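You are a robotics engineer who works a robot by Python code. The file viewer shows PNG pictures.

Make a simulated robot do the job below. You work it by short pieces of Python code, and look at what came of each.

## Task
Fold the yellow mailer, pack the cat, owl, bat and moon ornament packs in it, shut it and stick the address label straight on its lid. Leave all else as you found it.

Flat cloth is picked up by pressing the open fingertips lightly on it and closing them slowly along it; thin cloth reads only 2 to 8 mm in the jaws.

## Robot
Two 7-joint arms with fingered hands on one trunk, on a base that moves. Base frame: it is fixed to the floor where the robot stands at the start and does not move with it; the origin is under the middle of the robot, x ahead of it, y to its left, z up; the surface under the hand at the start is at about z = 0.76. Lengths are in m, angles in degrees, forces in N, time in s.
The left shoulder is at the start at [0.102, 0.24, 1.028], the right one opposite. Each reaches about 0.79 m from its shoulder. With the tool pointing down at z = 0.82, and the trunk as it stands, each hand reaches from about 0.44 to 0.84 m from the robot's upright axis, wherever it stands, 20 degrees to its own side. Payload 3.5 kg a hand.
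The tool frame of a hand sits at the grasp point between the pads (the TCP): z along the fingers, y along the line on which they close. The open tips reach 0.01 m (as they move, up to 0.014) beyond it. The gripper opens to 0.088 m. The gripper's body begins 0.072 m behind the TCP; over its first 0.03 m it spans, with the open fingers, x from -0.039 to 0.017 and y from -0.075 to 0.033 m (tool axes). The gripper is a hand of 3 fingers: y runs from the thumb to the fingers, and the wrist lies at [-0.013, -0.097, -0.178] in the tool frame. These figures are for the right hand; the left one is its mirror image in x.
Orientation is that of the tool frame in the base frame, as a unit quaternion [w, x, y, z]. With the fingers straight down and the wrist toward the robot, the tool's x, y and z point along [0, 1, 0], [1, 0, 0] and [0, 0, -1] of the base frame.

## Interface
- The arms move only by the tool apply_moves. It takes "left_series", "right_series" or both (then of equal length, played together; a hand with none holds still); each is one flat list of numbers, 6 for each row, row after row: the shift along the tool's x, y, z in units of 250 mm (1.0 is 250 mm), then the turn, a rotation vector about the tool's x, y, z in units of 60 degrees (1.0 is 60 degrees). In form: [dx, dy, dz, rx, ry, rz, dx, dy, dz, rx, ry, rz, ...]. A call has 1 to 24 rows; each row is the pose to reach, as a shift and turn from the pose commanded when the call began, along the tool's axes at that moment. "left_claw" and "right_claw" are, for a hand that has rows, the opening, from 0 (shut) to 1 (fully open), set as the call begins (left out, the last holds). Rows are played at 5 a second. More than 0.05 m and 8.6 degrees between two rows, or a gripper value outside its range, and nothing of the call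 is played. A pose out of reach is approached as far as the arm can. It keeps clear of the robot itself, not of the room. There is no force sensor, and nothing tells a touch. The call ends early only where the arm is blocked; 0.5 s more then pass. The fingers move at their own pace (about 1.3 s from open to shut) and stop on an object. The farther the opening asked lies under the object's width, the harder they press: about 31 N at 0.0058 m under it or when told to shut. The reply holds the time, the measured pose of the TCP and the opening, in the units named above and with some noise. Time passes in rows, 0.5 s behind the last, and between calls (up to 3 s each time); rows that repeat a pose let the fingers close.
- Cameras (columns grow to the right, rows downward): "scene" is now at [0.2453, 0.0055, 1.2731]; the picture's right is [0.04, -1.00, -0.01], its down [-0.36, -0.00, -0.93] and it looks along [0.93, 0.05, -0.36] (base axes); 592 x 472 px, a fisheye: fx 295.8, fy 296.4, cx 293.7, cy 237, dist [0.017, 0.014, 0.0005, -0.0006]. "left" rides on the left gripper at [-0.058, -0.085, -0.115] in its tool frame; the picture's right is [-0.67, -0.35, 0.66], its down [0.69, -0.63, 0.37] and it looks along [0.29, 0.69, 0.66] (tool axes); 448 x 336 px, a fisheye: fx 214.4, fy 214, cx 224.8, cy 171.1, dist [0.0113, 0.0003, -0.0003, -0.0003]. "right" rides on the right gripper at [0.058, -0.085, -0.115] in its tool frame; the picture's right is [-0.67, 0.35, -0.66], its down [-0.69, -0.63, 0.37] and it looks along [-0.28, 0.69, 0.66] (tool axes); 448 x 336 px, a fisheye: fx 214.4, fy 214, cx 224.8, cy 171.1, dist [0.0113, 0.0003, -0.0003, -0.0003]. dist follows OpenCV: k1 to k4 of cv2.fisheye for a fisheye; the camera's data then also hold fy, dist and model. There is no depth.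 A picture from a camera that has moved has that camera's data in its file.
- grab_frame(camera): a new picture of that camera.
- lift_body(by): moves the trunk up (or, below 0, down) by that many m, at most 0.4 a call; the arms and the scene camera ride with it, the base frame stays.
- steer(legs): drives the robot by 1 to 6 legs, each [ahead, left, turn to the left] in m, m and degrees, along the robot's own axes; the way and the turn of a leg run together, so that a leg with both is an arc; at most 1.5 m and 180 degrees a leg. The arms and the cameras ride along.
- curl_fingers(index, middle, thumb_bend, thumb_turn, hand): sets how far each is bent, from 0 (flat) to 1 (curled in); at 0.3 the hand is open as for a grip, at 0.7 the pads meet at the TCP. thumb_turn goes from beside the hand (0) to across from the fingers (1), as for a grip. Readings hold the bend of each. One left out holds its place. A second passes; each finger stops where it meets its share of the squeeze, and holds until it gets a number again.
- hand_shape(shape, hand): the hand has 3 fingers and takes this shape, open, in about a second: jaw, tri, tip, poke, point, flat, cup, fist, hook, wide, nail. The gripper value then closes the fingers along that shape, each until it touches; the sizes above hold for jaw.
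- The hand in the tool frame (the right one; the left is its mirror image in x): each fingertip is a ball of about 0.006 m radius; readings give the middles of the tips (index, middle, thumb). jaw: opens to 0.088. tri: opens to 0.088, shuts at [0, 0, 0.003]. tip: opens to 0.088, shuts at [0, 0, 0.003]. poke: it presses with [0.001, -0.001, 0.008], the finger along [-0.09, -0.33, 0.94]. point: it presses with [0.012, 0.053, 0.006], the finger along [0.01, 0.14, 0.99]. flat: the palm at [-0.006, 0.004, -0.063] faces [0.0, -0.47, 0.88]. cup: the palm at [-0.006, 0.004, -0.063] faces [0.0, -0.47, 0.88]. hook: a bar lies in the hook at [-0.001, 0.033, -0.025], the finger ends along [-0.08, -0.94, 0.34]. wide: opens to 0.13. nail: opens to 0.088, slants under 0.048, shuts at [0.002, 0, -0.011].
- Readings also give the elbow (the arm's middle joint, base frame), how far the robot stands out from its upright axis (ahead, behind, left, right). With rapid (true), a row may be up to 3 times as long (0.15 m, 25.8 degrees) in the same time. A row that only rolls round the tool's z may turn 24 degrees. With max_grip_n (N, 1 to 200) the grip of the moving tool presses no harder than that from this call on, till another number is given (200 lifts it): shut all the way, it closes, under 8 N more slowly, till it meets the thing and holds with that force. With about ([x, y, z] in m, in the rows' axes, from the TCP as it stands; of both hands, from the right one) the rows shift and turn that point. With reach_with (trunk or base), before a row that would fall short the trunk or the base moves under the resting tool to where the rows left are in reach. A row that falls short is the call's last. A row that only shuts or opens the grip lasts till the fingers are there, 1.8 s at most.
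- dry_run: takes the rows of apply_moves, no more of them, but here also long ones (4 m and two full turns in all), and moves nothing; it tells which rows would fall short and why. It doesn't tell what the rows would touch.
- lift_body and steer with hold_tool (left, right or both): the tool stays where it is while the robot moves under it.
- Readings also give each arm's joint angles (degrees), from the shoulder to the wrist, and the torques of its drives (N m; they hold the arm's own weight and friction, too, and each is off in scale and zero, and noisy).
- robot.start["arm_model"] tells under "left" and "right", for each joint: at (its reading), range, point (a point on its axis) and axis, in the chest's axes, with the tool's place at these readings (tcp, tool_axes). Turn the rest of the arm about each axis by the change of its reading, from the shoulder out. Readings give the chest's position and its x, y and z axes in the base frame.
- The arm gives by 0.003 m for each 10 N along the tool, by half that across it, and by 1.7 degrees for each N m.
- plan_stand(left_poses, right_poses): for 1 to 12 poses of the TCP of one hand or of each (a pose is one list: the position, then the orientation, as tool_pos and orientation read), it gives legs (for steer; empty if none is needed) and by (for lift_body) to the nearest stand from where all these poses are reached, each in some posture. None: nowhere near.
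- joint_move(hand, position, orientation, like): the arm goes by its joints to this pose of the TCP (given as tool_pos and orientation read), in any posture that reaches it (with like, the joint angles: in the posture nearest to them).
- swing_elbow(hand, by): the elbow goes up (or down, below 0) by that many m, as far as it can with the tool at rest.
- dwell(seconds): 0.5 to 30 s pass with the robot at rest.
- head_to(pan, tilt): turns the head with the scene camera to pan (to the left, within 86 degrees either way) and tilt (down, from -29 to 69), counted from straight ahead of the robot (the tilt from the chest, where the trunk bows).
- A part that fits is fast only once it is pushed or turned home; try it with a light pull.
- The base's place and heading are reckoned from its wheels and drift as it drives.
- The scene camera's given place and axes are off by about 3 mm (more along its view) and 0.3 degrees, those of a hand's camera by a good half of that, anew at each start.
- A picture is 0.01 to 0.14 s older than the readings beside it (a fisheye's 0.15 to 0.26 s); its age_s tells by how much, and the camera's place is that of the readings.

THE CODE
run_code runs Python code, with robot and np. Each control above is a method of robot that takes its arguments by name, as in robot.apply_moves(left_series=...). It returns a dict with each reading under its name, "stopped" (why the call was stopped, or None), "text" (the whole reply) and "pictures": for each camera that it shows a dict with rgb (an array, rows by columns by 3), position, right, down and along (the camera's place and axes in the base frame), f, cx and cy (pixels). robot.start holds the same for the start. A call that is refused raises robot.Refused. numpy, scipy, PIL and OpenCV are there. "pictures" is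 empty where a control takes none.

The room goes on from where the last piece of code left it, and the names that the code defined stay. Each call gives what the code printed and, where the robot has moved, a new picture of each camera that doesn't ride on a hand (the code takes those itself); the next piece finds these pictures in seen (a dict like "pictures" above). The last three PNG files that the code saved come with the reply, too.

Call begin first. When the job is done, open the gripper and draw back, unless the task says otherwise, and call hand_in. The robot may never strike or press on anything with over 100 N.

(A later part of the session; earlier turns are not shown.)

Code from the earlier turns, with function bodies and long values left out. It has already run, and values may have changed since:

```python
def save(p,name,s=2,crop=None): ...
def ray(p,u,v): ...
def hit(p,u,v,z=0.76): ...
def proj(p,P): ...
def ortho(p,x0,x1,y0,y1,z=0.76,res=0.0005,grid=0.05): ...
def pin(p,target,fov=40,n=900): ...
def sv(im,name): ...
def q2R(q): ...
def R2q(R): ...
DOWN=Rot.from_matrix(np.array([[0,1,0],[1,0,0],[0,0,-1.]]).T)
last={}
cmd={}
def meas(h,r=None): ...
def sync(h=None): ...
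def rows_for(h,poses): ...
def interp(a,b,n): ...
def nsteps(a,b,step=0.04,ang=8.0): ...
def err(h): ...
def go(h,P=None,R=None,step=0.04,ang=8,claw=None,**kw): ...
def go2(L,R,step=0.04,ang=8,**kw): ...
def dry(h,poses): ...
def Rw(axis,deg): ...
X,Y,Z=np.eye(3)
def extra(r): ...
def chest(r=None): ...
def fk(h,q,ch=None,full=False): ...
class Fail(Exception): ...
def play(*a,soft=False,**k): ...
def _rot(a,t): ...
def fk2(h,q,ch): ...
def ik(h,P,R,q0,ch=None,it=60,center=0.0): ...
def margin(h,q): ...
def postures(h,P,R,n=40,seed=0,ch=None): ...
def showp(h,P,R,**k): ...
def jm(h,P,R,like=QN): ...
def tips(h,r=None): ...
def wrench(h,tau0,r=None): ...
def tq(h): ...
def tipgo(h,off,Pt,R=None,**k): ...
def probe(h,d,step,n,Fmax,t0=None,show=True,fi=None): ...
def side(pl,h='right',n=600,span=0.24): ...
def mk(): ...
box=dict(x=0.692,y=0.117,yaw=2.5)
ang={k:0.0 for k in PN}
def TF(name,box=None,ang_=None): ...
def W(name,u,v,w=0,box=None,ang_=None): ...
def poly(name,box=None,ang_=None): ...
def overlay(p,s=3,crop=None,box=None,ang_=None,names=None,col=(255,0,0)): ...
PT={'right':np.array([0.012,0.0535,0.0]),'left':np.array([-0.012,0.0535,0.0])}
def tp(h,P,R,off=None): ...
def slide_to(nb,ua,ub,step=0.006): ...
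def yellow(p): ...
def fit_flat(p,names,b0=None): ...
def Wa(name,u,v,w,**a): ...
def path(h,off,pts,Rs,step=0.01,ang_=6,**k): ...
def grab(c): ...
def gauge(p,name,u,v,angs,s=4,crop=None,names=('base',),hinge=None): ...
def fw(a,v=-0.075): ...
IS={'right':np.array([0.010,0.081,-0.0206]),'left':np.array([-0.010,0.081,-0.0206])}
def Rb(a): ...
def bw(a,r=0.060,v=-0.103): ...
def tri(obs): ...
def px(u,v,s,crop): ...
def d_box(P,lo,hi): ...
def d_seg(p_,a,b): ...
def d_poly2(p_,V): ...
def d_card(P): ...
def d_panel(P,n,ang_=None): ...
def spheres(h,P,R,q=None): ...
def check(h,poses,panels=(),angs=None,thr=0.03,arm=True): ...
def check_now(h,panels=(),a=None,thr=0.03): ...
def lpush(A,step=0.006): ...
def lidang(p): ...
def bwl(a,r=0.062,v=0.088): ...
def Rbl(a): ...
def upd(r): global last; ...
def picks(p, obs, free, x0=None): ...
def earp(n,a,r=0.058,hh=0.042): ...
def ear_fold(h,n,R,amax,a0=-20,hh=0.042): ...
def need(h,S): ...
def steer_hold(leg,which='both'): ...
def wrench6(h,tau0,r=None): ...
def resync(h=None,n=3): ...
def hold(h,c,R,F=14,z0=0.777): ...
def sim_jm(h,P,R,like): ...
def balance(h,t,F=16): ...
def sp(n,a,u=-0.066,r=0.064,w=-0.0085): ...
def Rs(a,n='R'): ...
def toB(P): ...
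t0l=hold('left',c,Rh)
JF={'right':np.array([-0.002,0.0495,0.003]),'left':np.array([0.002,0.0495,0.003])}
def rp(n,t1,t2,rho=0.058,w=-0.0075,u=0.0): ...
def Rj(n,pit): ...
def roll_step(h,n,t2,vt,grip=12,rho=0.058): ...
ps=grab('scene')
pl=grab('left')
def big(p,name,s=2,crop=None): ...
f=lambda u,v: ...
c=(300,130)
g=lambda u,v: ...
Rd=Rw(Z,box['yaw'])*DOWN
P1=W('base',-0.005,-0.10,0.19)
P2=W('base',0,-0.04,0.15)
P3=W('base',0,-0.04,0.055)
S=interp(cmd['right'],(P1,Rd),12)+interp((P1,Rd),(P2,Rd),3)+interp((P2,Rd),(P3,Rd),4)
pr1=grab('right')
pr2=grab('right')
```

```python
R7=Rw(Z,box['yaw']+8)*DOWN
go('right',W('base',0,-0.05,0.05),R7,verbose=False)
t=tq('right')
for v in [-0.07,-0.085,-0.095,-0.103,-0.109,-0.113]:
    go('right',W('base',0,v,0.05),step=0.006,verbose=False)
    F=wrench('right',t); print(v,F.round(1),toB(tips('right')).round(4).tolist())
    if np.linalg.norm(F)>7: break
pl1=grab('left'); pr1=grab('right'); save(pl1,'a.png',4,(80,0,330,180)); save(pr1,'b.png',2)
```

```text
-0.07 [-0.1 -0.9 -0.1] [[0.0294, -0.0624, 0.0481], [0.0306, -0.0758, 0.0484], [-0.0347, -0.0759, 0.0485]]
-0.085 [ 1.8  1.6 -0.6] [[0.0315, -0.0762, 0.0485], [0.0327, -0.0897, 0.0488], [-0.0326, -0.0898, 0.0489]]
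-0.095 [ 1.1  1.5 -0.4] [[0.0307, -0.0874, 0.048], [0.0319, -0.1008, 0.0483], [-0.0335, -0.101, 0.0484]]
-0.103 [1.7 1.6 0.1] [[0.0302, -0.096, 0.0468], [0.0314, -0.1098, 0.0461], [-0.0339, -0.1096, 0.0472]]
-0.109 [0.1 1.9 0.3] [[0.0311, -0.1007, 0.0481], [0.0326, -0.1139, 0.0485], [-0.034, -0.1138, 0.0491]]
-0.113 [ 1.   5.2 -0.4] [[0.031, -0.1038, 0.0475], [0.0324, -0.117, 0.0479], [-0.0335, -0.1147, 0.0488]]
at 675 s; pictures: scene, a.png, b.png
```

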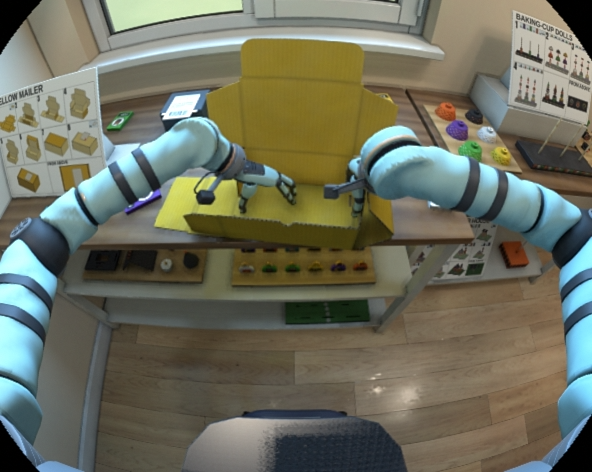

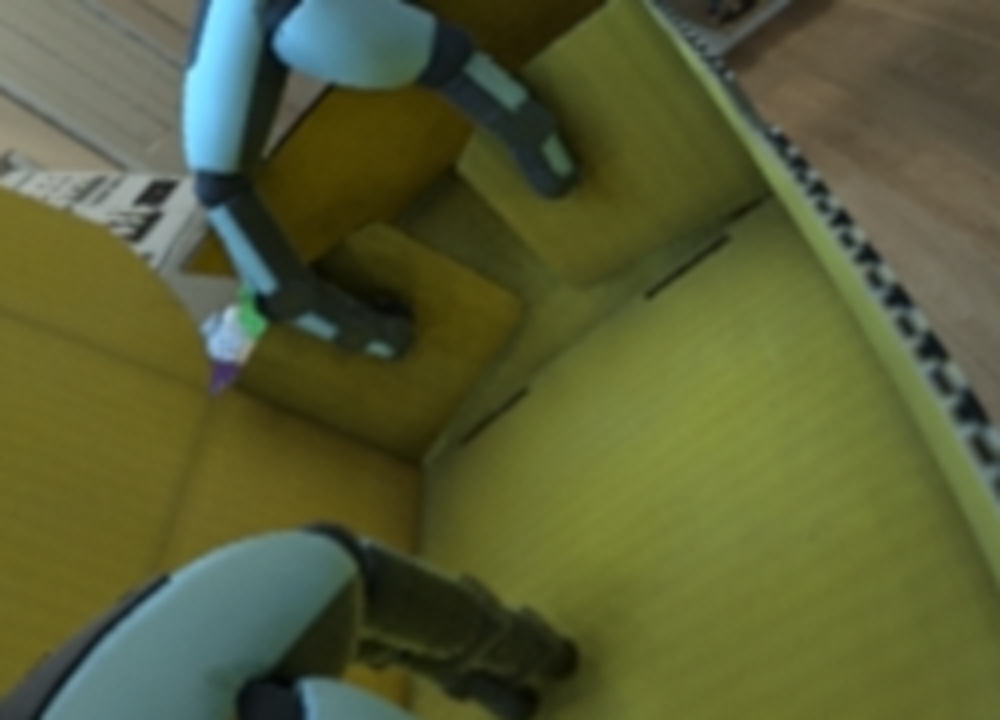

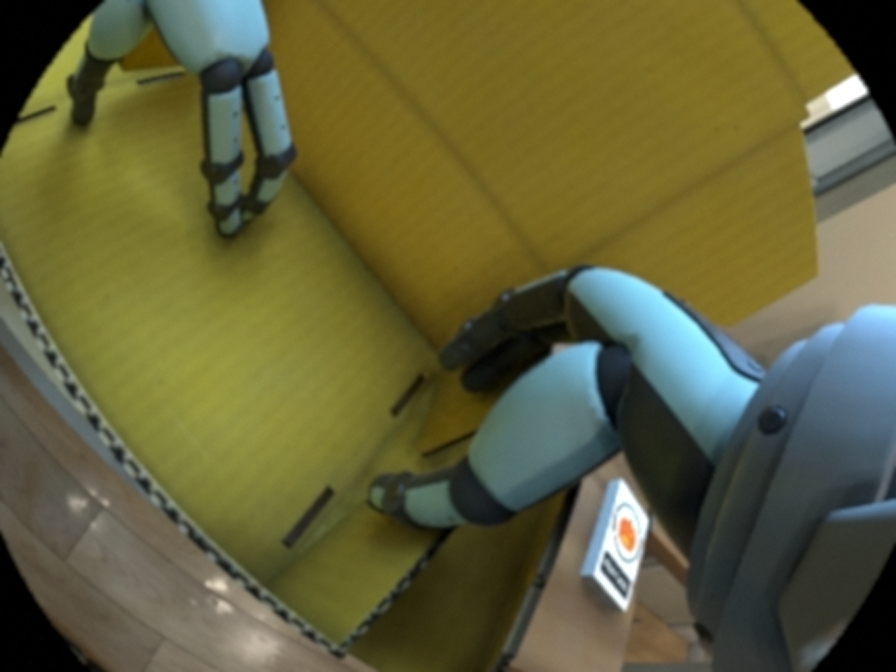

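```python
go('right',W('base',0,-0.092,0.05),step=0.006,verbose=False)
pl1=grab('left'); pr1=grab('right')
go('right',W('base',0,-0.045,0.055),step=0.01,verbose=False)
pl2=grab('left'); pr2=grab('right')
save(pr1,'a.png',4,(110,150,330,336)); save(pl2,'b.png',5,(110,0,290,150)); save(pl1,'c.png',5,(110,0,290,150))
```

```text
at 681 s; pictures: scene, a.png, b.png, c.png
```

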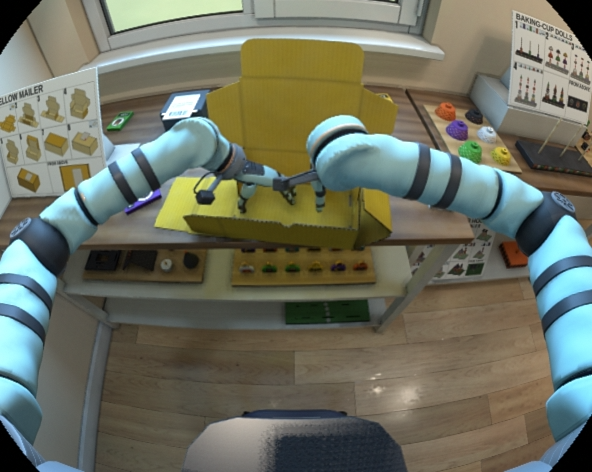

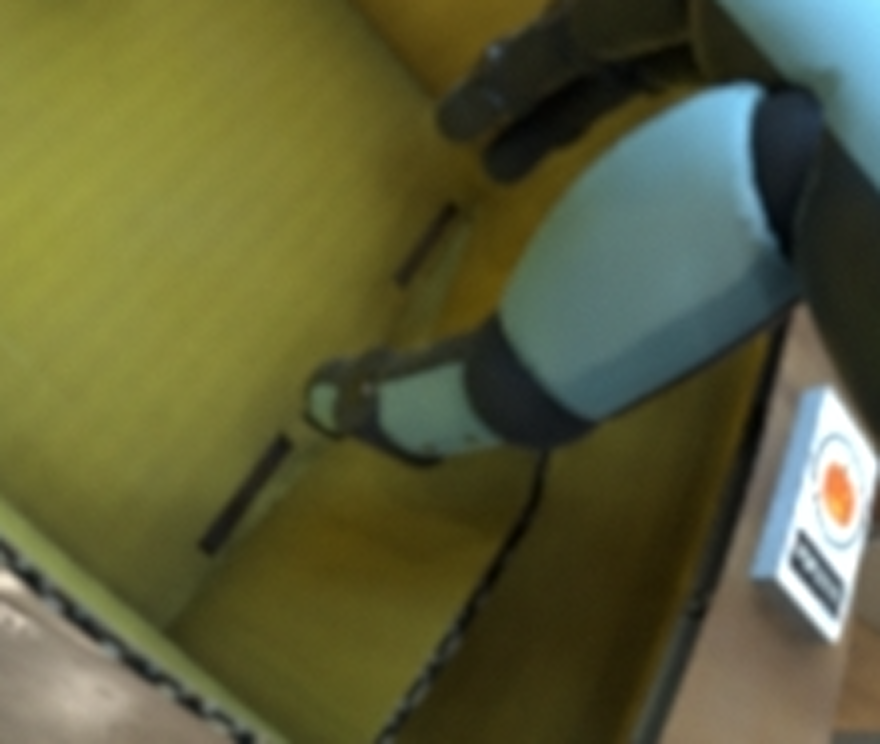

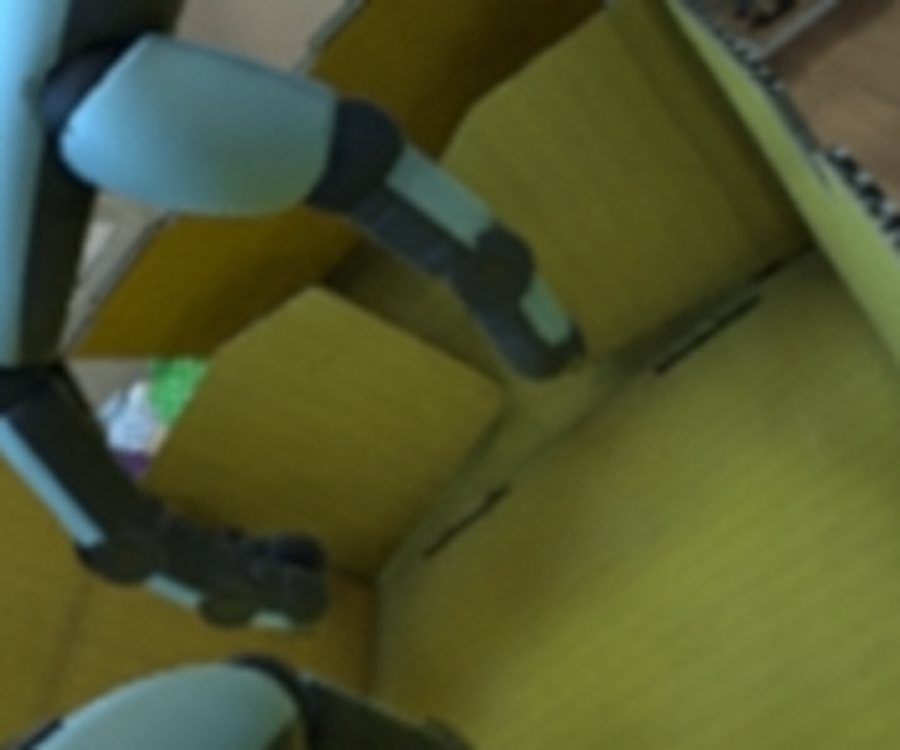

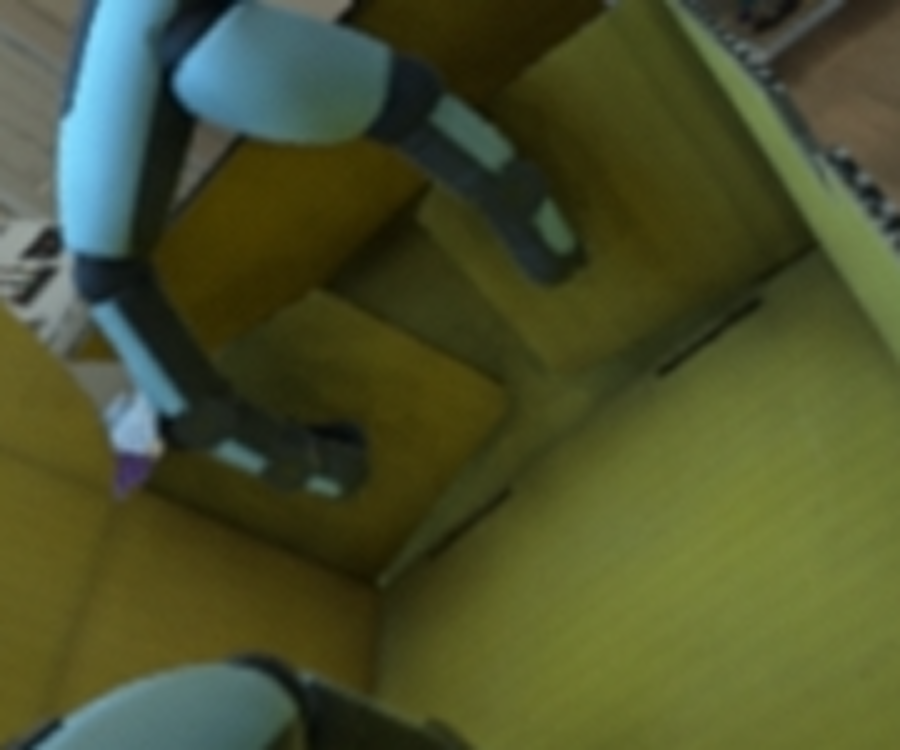

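```python
go('right',W('base',0,-0.05,0.17),Rd,verbose=False)
pr1=grab('right')
go('right',W('base',0,-0.13,0.17),Rd,verbose=False)
pr2=grab('right')
S=interp(cmd['right'],(W('base',-0.01,-0.22,0.19),Rj('R',0)),12); need('right',S); play(R=S,rc=1.0)
ps=grab('scene'); pl=grab('left')
save(ps,'a.png',6,(310,130,420,260)); save(pr1,'b.png',2); save(pl,'c.png',5,(110,0,290,150))
```

```text
right at [ 0.5168 -0.1117  0.9525] err mm [ 0.3 -3.   1.3] ang [0.2 0.2 0.1] gap 0.0881
at 690 s; pictures: scene, a.png, b.png, c.png
```

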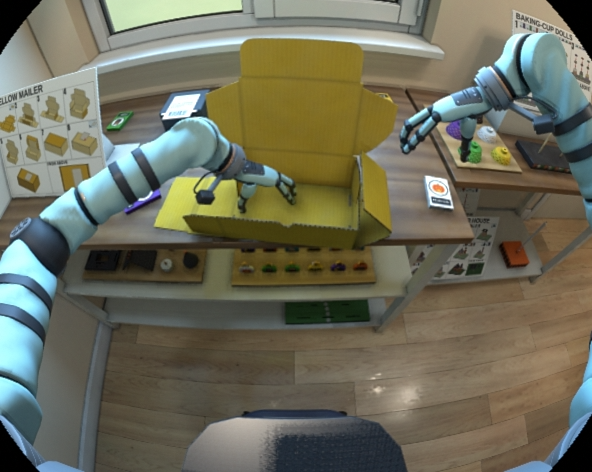

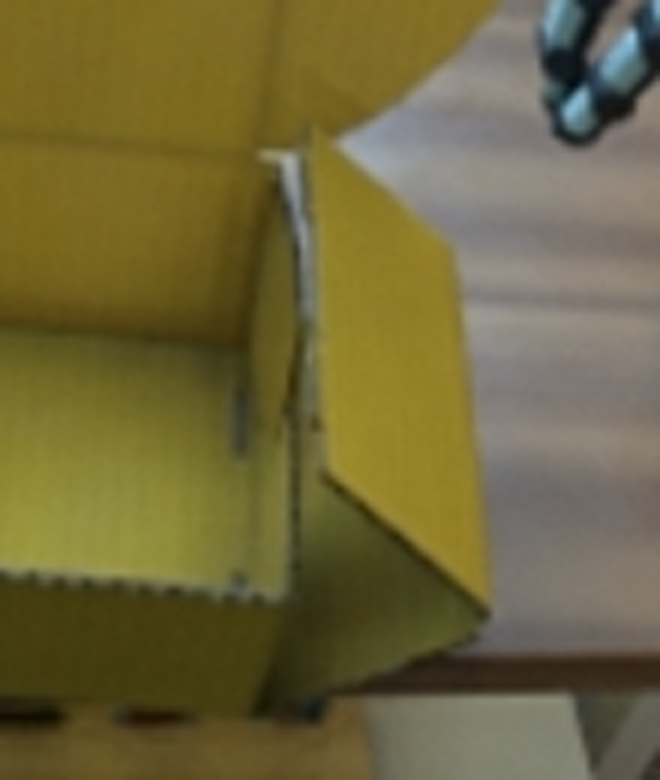

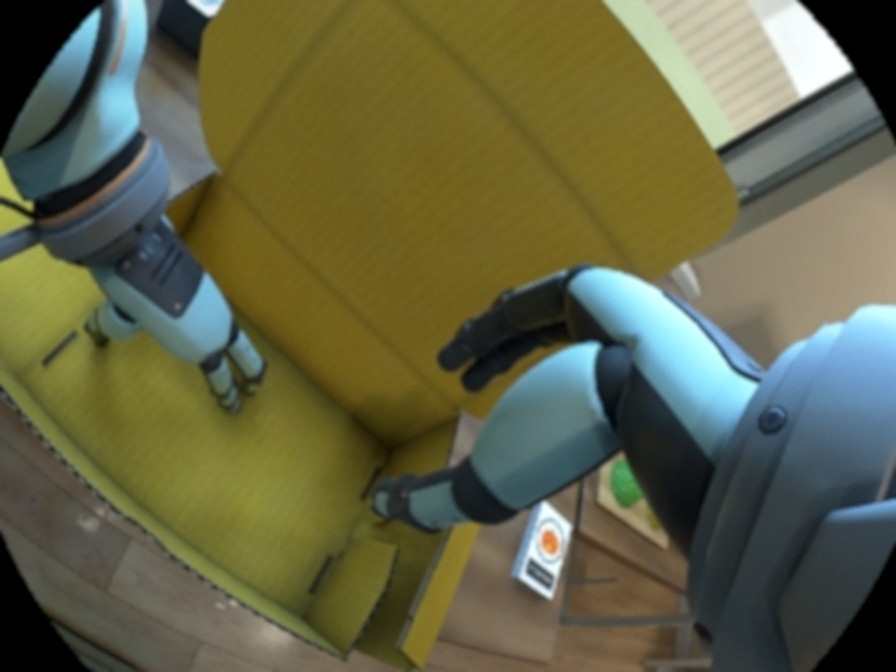

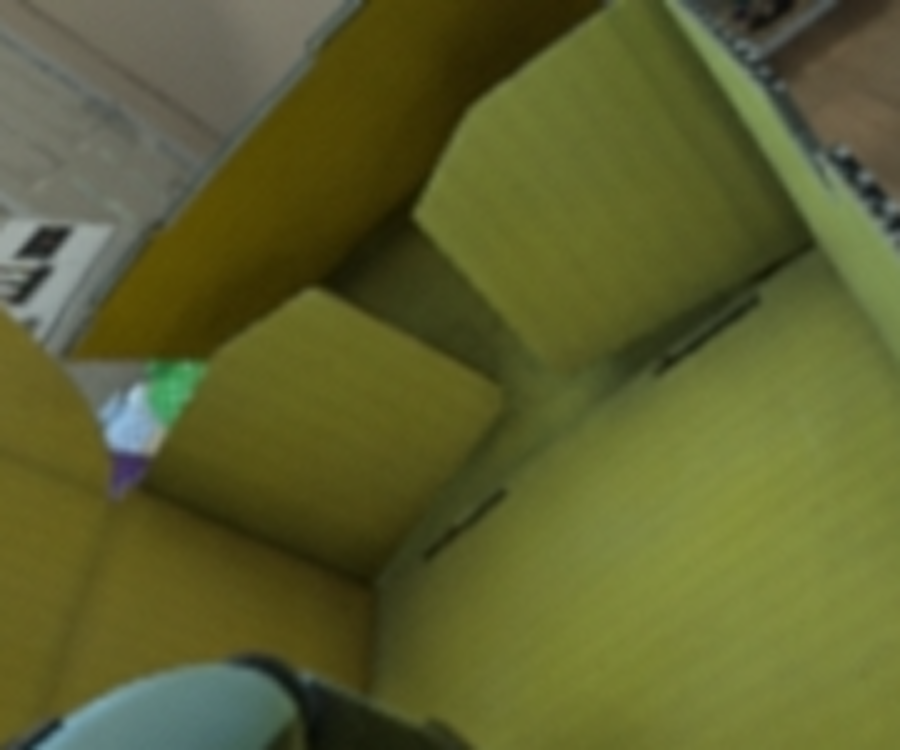

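```python
f=lambda u,v: px(u,v,5,(110,0)); g=lambda u,v: px(u,v,6,(310,130))
print(picks(pl,[('beR',0.0792,-0.19,f(503,390)),('beR',0.1372,-0.19,f(316,289)),('beR',0.1492,-0.167,f(215,352))],['beR','back']))
print(picks(pl,[('feR',-0.0792,-0.19,f(552,372)),('feR',-0.1372,-0.19,f(415,215)),('feR',-0.1492,-0.167,f(470,105))],['feR','front']))
print(picks(ps,[('inR',0.071,-0.2825,g(316,125)),('inR',-0.071,-0.2825,g(325,472)),('inR',-0.074,-0.207,g(490,612)),('inR',0.074,-0.207,g(453,245))],['outR','stR','inR']))
print(picks(ps,[('front',-0.1547,-0.1178,g(287,600))],['front']))
ang.update(outR=42,stR=50,inR=52,front=81,feR=86,beR=83)
sv(overlay(ps,4,(140,130,420,260),names=['back','base','front','feL','beL','feR','beR','outR','inR','stR','outL']),'a.png')
```

```text
({'beR': 84.1307, 'back': 78.3732}, np.float64(2.1))
({'feR': 87.53, 'front': 81.6043}, np.float64(2.1))
({'outR': 43.9019, 'stR': 50.0544, 'inR': 45.3897}, np.float64(0.9))
({'front': 83.3829}, np.float64(2.1))
at 690 s; pictures: a.png
```

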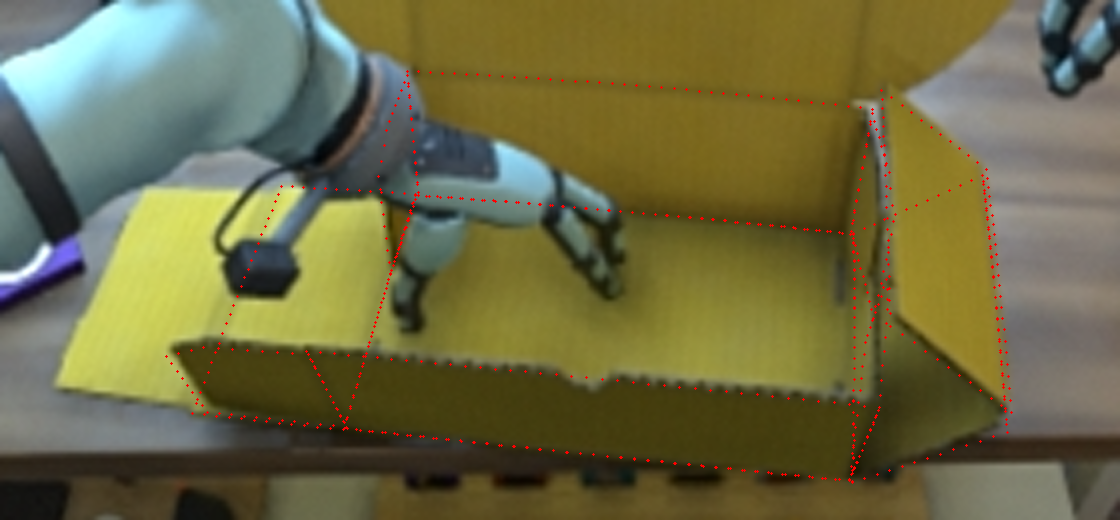

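```python
ang.update(outR=44,stR=50,inR=45,front=82,feR=87,beR=84,back=78.5)
print(JF, wrench('left',t0l).round(1))
pts=[sp('R',a,u=0,r=0.062,w=-0.0085) for a in (30,44,55,65,75,83,90)]
pits=[-25,-25,-25,-25,-22,-18,-15]
RR=[Rj('R',p_) for p_ in pits]
poses=[(p_-R_.apply(JF['right']),R_) for p_,R_ in zip(pts,RR)]
pre=(poses[0][0]+Rw(Z,box['yaw']).apply([0,-0.02,0.03]),poses[0][1])
pre0=(pre[0]+[0,0,0.1],pre[1])
print(np.round([toB(p_) for p_ in pts],4))
check('right',[pre0,pre]+poses,panels=['outR','inR','dfR'],angs=[{},{}]+[{'outR':max(44,a)} for a in (30,44,55,65,75,83,90)])
print(dry('right',[pre0,pre]+poses)['text'])
```

```text
{'right': array([-0.002 ,  0.0495,  0.003 ]), 'left': array([0.002 , 0.0495, 0.003 ])} [-1.4  3.4 16.9]
[[ 0.     -0.1774  0.0236]
 [-0.     -0.17    0.037 ]
 [ 0.     -0.162   0.0459]
 [ 0.     -0.1534  0.0526]
 [-0.     -0.1438  0.0577]
 [-0.     -0.1355  0.0605]
 [ 0.     -0.128   0.062 ]]
0 [  52.   54.   -5.   84.  144. -103.  -25.]  []
1 [  45.   44.   -2.   79.  135. -105.  -35.]  []
2 [  44.   39.   -1.   78.  130. -104.  -37.]  []
3 [  45.   39.   -1.   80.  129. -104.  -35.]  []
4 [  46.   38.   -1.   81.  129. -104.  -33.]  []
5 [  46.   38.   -2.   82.  128. -103.  -31.]  []
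6 [  48.   39.   -4.   84.  126. -103.  -28.]  []
7 [  50.   41.   -8.   86.  124. -102.  -25.]  []
8 [  52.   42.  -11.   87.  123. -101.  -22.]  []
every row is in reach
right fingertips at the last pose, as now bent (base frame): [[0.531, -0.02, 0.825], [0.545, -0.021, 0.824], [0.524, -0.116, 0.8]]
at 692 s; pictures: scene
```

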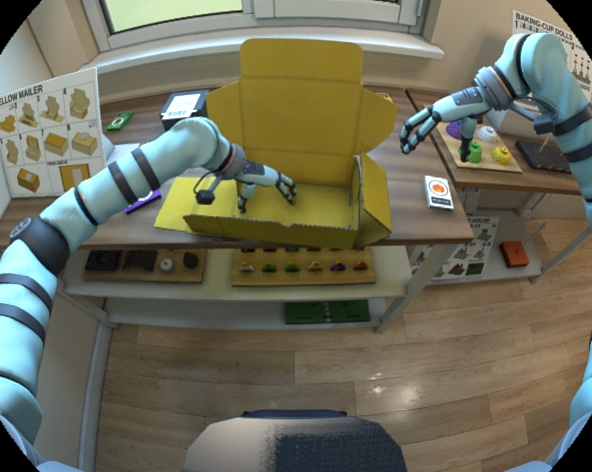

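```python
print(IS,PT)
upd(robot.hand_shape(shape='point',hand='right')); upd(robot.curl_fingers(index=0.0,hand='right'))
print(last['right_fingertips'])
AA=(30,44,55,65,75,83,90)
pts=[sp('R',a,u=-0.02,r=0.064,w=-0.0085) for a in AA]
RR=[Rw(Z,box['yaw']+70)*Rw(Y,np.interp(a,[30,90],[-12,-5]))*DOWN for a in AA]
poses=[(p_-R_.apply(IS['right']),R_) for p_,R_ in zip(pts,RR)]
pre=(poses[0][0]+Rw(Z,box['yaw']).apply([0,-0.025,0.02]),poses[0][1])
pre0=(pre[0]+[0,0,0.1],pre[1])
check('right',[pre0,pre]+poses,panels=['outR','inR','dfR'],angs=[{},{}]+[{'outR':max(44,a)} for a in AA],thr=0.04)
print(dry('right',[pre0,pre]+poses)['text'])
```

```text
{'right': array([ 0.01  ,  0.081 , -0.0206]), 'left': array([-0.01  ,  0.081 , -0.0206])} {'right': array([0.012 , 0.0535, 0.    ]), 'left': array([-0.012 ,  0.0535,  0.    ])}
[[0.0071, 0.0504, 0.0021], [-0.008, -0.0062, -0.0482], [0.0149, 0.0257, -0.0232]]
0 [ 38.  69.  -6. 106. 124. -81. -11.]  []
1 [ 30.  58.  -6. 102. 114. -78. -22.]  []
2 [ 31.  53.  -9. 102. 109. -76. -21.]  []
3 [ 34.  55. -10. 104. 108. -78. -16.]  []
4 [ 36.  56. -12. 105. 108. -79. -12.]  []
5 [ 38.  57. -14. 106. 107. -79.  -9.]  []
6 [ 41.  58. -16. 107. 107. -80.  -5.]  []
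7 [ 43.  58. -18. 107. 106. -80.  -3.]  []
8 [ 45.  58. -21. 108. 105. -80.  -1.]  []
every row is in reach
right fingertips at the last pose, as now bent (base frame): [[0.507, -0.045, 0.801], [0.493, -0.105, 0.846], [0.488, -0.064, 0.824]]
at 698 s; pictures: scene
```

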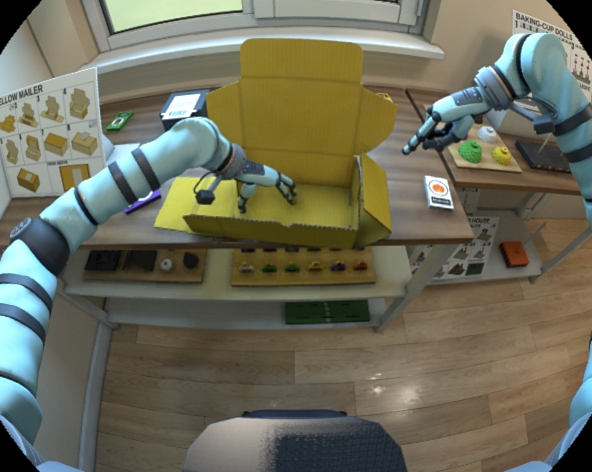

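```python
upd(robot.dwell(seconds=1)); print(last['right_fingertips'], [ (k,last[k]) for k in last if 'bend' in k or 'curl' in k])
r=upd(robot.curl_fingers(index=0.0,hand='right')); print(r['text'][:1500])
```

```text
[[0.0071, 0.0504, 0.0021], [-0.008, -0.0062, -0.0482], [0.0149, 0.0257, -0.0232]] [('left_bend', [0.3, 0.3, 0.38, 0.97]), ('right_bend', [0.29, 1.0, 0.99, 0.87])]
time_s: 701.6
left_tool_pos: [0.5603, 0.1586, 0.7708]
left_orientation: [0.018, 0.993, 0.117, 0.003]
left_finger_gap: 0.0788
left_shape: jaw
left_bend: [0.3, 0.3, 0.38, 0.97]
left_fingertips: [[-0.0045, 0.0499, 0.002], [0.0084, 0.0498, 0.0033], [0.0003, -0.0502, 0.0003]]
left_joint angles: [78.2, 44.0, -57.8, 81.2, 110.5, -65.9, -14.4]
left_joint torques: [6.55, 2.78, 0.14, -0.12, -0.52, -0.58, -0.15]
left_elbow: [0.3414, 0.4648, 0.9542]
right_tool_pos: [0.5168, -0.1119, 0.9525]
right_orientation: [-0.002, 0.06, 0.998, 0.002]
right_finger_gap: 0.0205
right_shape: fingers
right_bend: [0.29, 1.0, 0.99, 0.87]
right_fingertips: [[0.0057, 0.0494, 0.0022], [-0.008, -0.0062, -0.0482], [0.0149, 0.0257, -0.0232]]
right_joint angles: [75.0, 64.5, -28.0, 89.9, 142.1, -108.5, -5.7]
right_joint torques: [11.79, 8.15, 6.02, 1.25, 0.35, 0.4, 0.21]
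right_elbow: [0.2903, -0.339, 1.0114]
trunk travel left (down, up): [-0.124, 0.331]
robot x, y, heading: [-0.0404, 0.1079, 0.0]
stands out: [0.64, 0.25, 0.428, 0.525]
chest position: [0.0185, 0.1079, 1.0369]
chest axes: [[0.9587, 0.0009, -0.2846], [-0.0007, 1.0, 0.0008], [0.2846, -0.0005, 0.9587]]
head pan, tilt: [-0.1, 40.0]
at 702 s; pictures: scene
```

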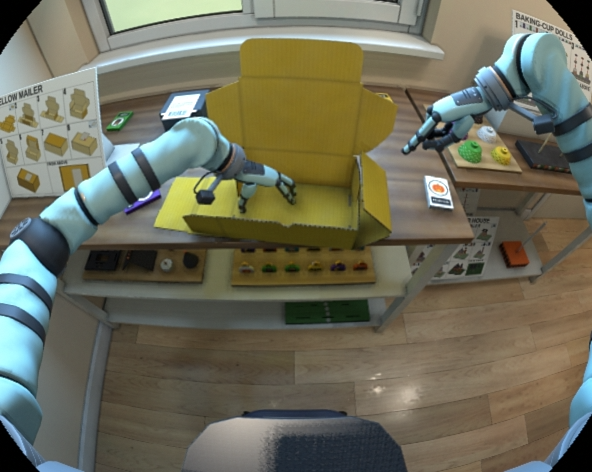

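```python
play(R=[cmd['right']],rc=1.0,max_grip_n=200)
print(last['right_shape'],last['right_bend'])
upd(robot.hand_shape(shape='point',hand='right')); upd(robot.dwell(seconds=1)); print(last['right_bend'],last['right_fingertips'])
upd(robot.curl_fingers(index=0.0,hand='right')); print(last['right_bend'],last['right_fingertips'])
```

```text
right at [ 0.5168 -0.1117  0.9525] err mm [ 0.3 -3.   1.3] ang [0.2 0.2 0.1] gap 0.0001
point [0.29, 1.0, 0.99, 0.87]
[0.29, 1.0, 0.99, 0.87] [[0.0108, 0.0489, 0.0017], [-0.008, -0.0062, -0.0482], [0.0149, 0.0257, -0.0232]]
[0.05, 1.0, 0.99, 0.87] [[0.0089, 0.0772, -0.0156], [-0.008, -0.0062, -0.0482], [0.0149, 0.0257, -0.0232]]
at 708 s; pictures: scene
```

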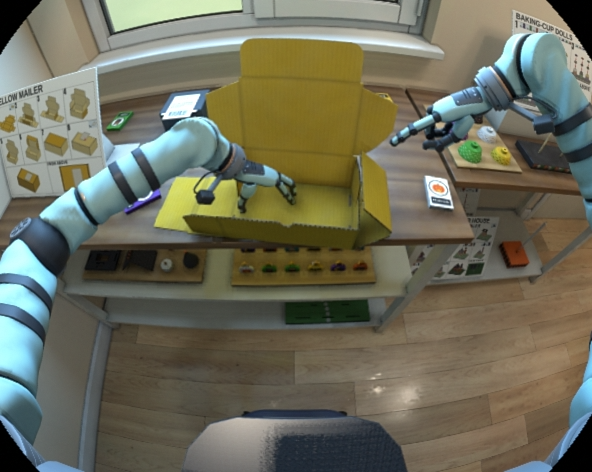

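```python
upd(robot.dwell(seconds=0.5)); print(last['right_fingertips'])
Rp=Rw(Z,box['yaw']+72)*Rw(Y,-8)*DOWN
path('right',IS['right'],[W('base',-0.01,-0.225,0.12),W('base',-0.01,-0.215,0.045)],Rp,step=0.025,verbose=False)
t=tq('right')
for A in ((44,55),(65,75),(83,),(88,),(91,)):
    path('right',IS['right'],[sp('R',a,u=-0.01,r=0.066,w=-0.0085) for a in A],Rp,step=0.008,verbose=False)
    print(A,wrench('right',t).round(1),toB(tips('right')[0]).round(4))
ps=grab('scene'); pl=grab('left')
save(ps,'a.png',6,(310,130,420,260)); save(pl,'c.png',5,(110,0,290,150))
```

```text
[[0.0086, 0.0797, -0.0212], [-0.008, -0.0062, -0.0482], [0.0149, 0.0257, -0.0232]]
(44, 55) [-1.5 -2.5  0.3] [-0.0093 -0.1661  0.0498]
(65, 75) [-5.6 -6.4  1.4] [-0.0091 -0.1452  0.0643]
(83,) [-4.2 -6.3 12.1] [-0.009  -0.1357  0.0775]
(88,) [-2.6 -5.4 14.7] [-0.0108 -0.1295  0.0778]
(91,) [-2.7 -5.1 15. ] [-0.0097 -0.1275  0.0773]
at 719 s; pictures: scene, a.png, c.png
```

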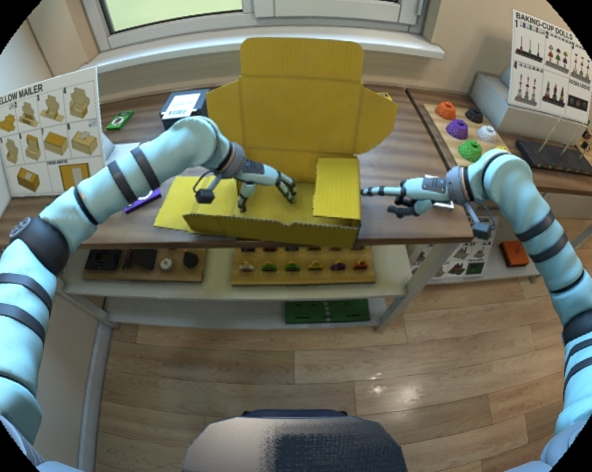

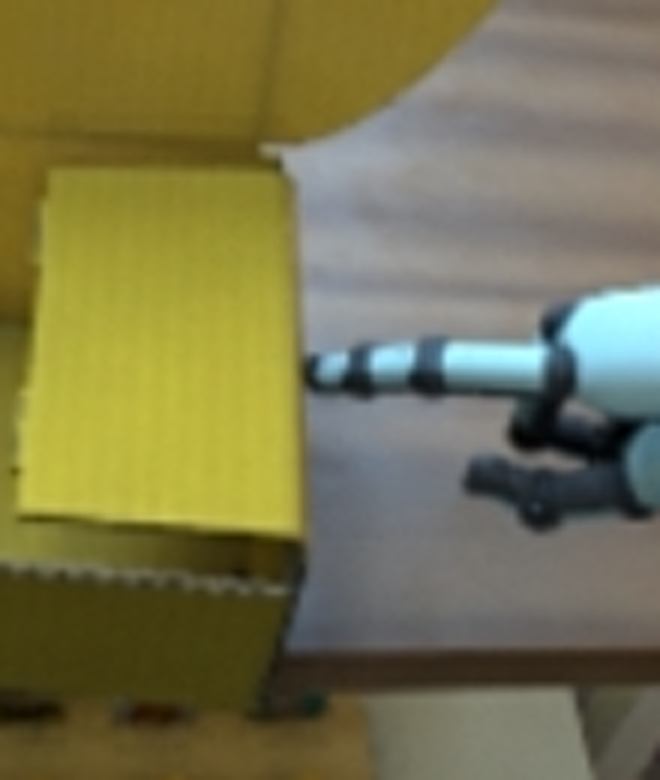

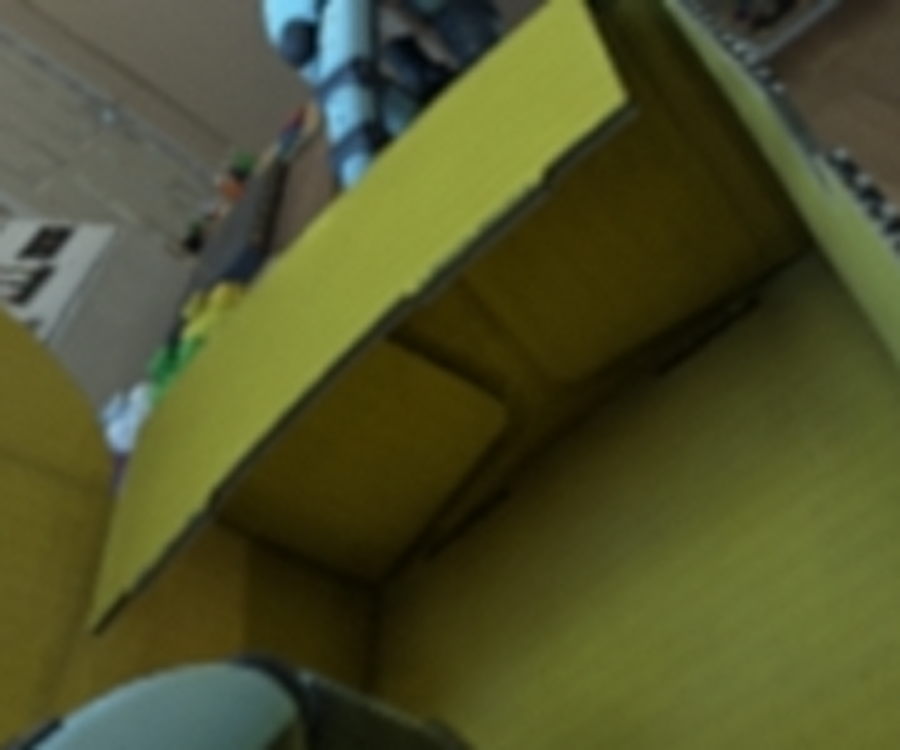

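```python
err('right'); err('left'); print(last['right_fingertips'],last['right_bend'],last['right_joint angles'],last['right_joint torques'],last['chest position'],last['chest axes'],last['right_elbow'])
print(wrench('left',t0l).round(1), toB(tips('left')).round(4))
pr=grab('right'); save(pr,'a.png',2); save(ps,'b.png',3,(290,100,592,330))
```

```text
right at [ 0.5048 -0.0899  0.8024] err mm [0.6 0.7 6.7] ang [ 2.2 -0.6 -0.4] gap 0.0414
left at [0.56   0.1593 0.771 ] err mm [0.9 0.5 8. ] ang [ 0.6 -0.1  0.2] gap 0.0784
[[0.0105, 0.0811, -0.0219], [-0.008, -0.0062, -0.0482], [0.0149, 0.0257, -0.0232]] [0.0, 1.0, 0.99, 0.87] [44.2, 56.8, -17.8, 104.4, 109.1, -77.4, -8.3] [3.82, 8.27, 0.12, 1.26, -0.84, -2.07, -0.08] [0.0181, 0.1072, 1.0369] [[0.9585, 0.0009, -0.285], [-0.0008, 1.0, 0.0004], [0.285, -0.0002, 0.9585]] [0.2214, -0.3514, 0.8911]
[-0.3  3.6 17.2] [[ 0.0137  0.003   0.0095]
 [ 0.0273  0.0085  0.0081]
 [-0.0166  0.0976  0.0084]]
at 721 s; pictures: a.png, b.png
```

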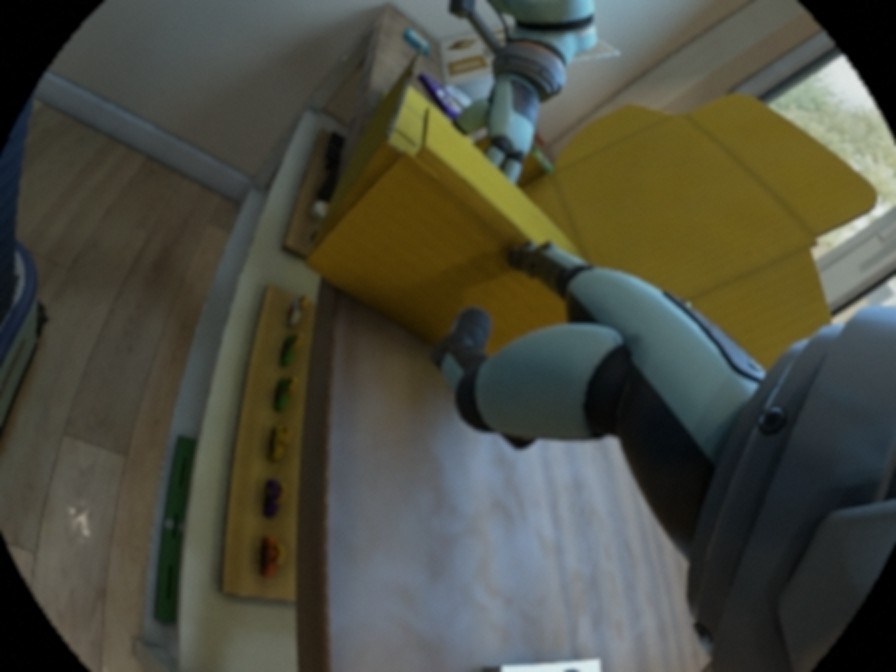

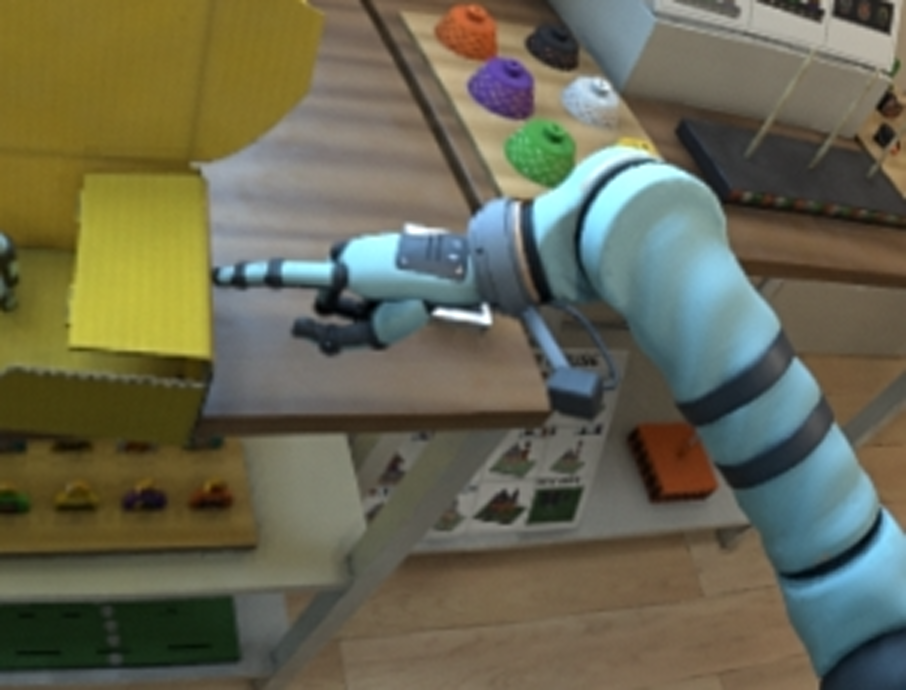

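```python
path('right',IS['right'],[W('base',-0.01,-0.130,0.0775)],Rp,step=0.004,verbose=False); print(wrench('right',t).round(1)); err('right')
path('right',IS['right'],[W('base',-0.01,-0.145,0.075),W('base',-0.01,-0.16,0.07),W('base',-0.01,-0.19,0.075)],Rp,step=0.007,verbose=False); print(wrench('right',t).round(1)); err('right')
path('right',IS['right'],[W('base',-0.01,-0.20,0.16)],Rp,step=0.03,verbose=False)
upd(robot.hand_shape(shape='jaw',hand='right'))
ps=grab('scene'); pl=grab('left')
sv(overlay(ps,4,(140,130,420,260),names=['back','base','front','feL','outL']),'a.png'); save(ps,'b.png',6,(310,130,420,260))
```

```text
[-3.3 -6.2  4.9]
right at [ 0.5044 -0.0929  0.8097] err mm [0.6 0.8 2.7] ang [ 1.4 -0.1 -0.5] gap 0.0376
[-3.1 -1.3  1.3]
right at [ 0.4964 -0.1539  0.8047] err mm [-0.1 -0.6  0.2] ang [ 0.4  0.1 -0.1] gap 0.0406
at 730 s; pictures: scene, a.png, b.png
```

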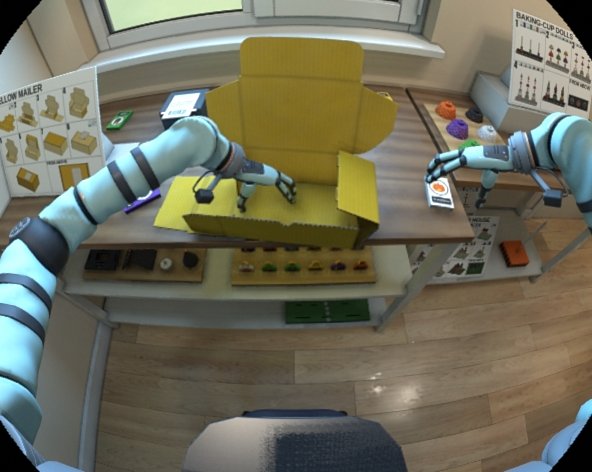

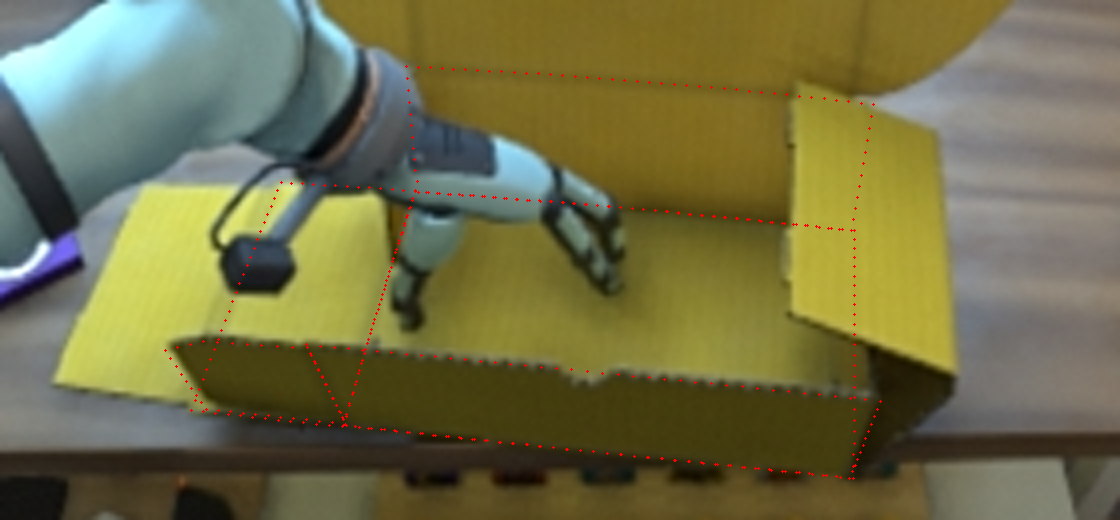

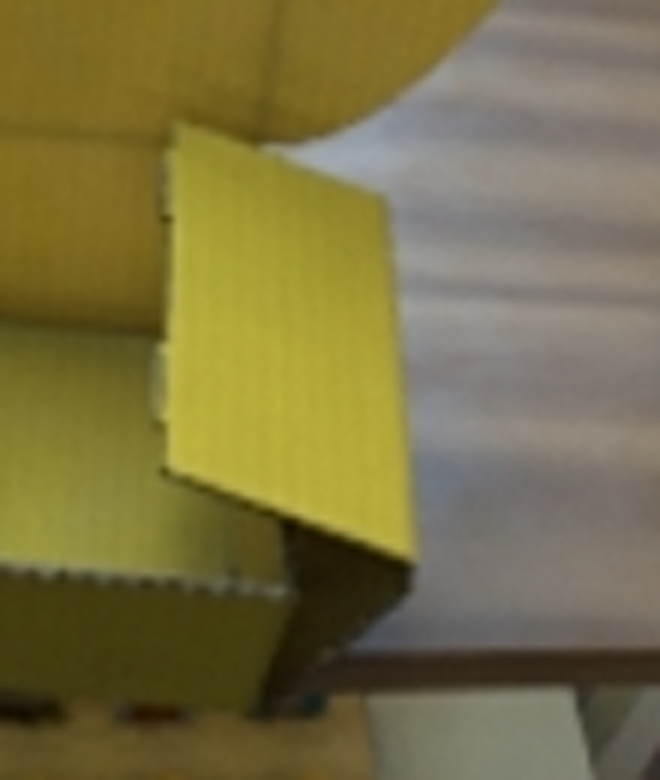

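```python
g=lambda u,v: px(u,v,6,(310,130))
print(picks(ps,[('inR',0.071,-0.2825,g(176,123)),('inR',-0.071,-0.2825,g(166,468)),('inR',-0.074,-0.207,g(413,560)),('inR',0.074,-0.207,g(385,198))],['outR','stR','inR']))
def jawpose(n,f,th):
    # f, th: (v,z) of fingers and thumb in the box frame (v unsigned)
    s=1 if n=='L' else -1
    d=np.array([th[0]-f[0],f[1]-th[1]]); pit=-np.degrees(np.arctan2(d[1],d[0])); L=np.linalg.norm(d)
    R=Rj(n,pit); c=float(np.clip((L-0.013)/0.087,0,1))
    P=W('base',0.0,s*(f[0]+th[0])/2,(f[1]+th[1])/2)-R.apply([0,0,0.003])
    return P,R,c,pit
def fv(n,t1,t2,rho=0.055):
    f=toB(rp(n,t1,t2,rho=rho)); return (abs(f[1]),f[2])
for t1,t2 in [(60,85),(67,92),(78,96),(88,100),(89,110),(89,120),(89,130),(89,145),(89,160),(89,175),(90,182)]:
    print(t1,t2,np.round(fv('R',t1,t2),4))
```

```text
({'outR': 65.8339, 'stR': 46.6697, 'inR': 48.7939}, np.float64(0.7))
60 85 [0.1164 0.1144]
67 92 [0.0984 0.1073]
78 96 [0.077  0.0974]
88 100 [0.0604 0.0844]
89 110 [0.0596 0.0732]
89 120 [0.0619 0.0633]
89 130 [0.0658 0.0539]
89 145 [0.0744 0.0416]
89 160 [0.0858 0.032 ]
89 175 [0.0992 0.0256]
90 182 [0.1054 0.0236]
at 730 s; pictures: none, as the robot has not moved
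```

```python
ang.update(outR=66,stR=47,inR=48)
f0=(0.105,0.135); th0=(0.105+0.067,0.135-0.031)
P,R,c,pit=jawpose('R',f0,th0); print(c,pit)
go('right',cmd['right'][0]+[0,0,0.03],verbose=False)
need('right',[(P+[0,0,0.02],R),(P,R)])
go('right',P+[0,0,0.02],R,claw=c,step=0.025,verbose=False); go('right',P,R,verbose=False)
t=tq('right')
for t1,t2 in [(66,95),(74,97),(82,99),(88,102)]:
    f=fv('R',t1,t2); th=(f[0]+0.067,f[1]-0.031)
    P,R,c,pit=jawpose('R',f,th); go('right',P,R,step=0.008,verbose=False)
    print(t1,t2,wrench('right',t).round(1),toB(tips('right')).round(4).tolist())
for t2,zt in [(110,0.052),(118,0.052)]:
    P,R,c,pit=jawpose('R',fv('R',89,t2),(0.128,zt)); go('right',P,R,step=0.006,ang=4,claw=c,verbose=False)
    print(t2,'c %.2f pit %.0f'%(c,pit),wrench('right',t).round(1),toB(tips('right')).round(4).tolist())
ps=grab('scene'); pl=grab('left'); pr=grab('right')
save(ps,'a.png',6,(290,110,420,260)); save(pl,'b.png',5,(110,0,290,150)); save(pr,'c.png',2)
```

```text
0.6991277620823795 -24.829346588149605
66 95 [ 2.7  1.5 -0.4] [[-0.0043, -0.1018, 0.1052], [0.0093, -0.1015, 0.1041], [0.0005, -0.1676, 0.0744]]
74 97 [ 2.3  0.8 -0.9] [[-0.0045, -0.0867, 0.099], [0.0091, -0.0864, 0.0979], [0.0002, -0.1525, 0.0682]]
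82 99 [ 1.7 -1.7  0.3] [[-0.0042, -0.0713, 0.0924], [0.0094, -0.071, 0.0912], [0.0012, -0.138, 0.0621]]
88 102 [ 3.  -0.2 -0.2] [[-0.0037, -0.0618, 0.084], [0.0101, -0.0633, 0.0827], [0.0019, -0.1302, 0.0534]]
110 c 0.67 pit -17 [ 1.3 -1.5 -1.2] [[-0.0045, -0.0673, 0.0719], [0.0098, -0.0658, 0.0729], [0.0014, -0.1271, 0.0542]]
118 c 0.63 pit -11 [-0.9 -1.3  0.2] [[-0.0048, -0.0651, 0.0667], [0.0097, -0.0649, 0.0676], [0.0008, -0.129, 0.0547]]
at 743 s; pictures: scene, a.png, b.png, c.png
```

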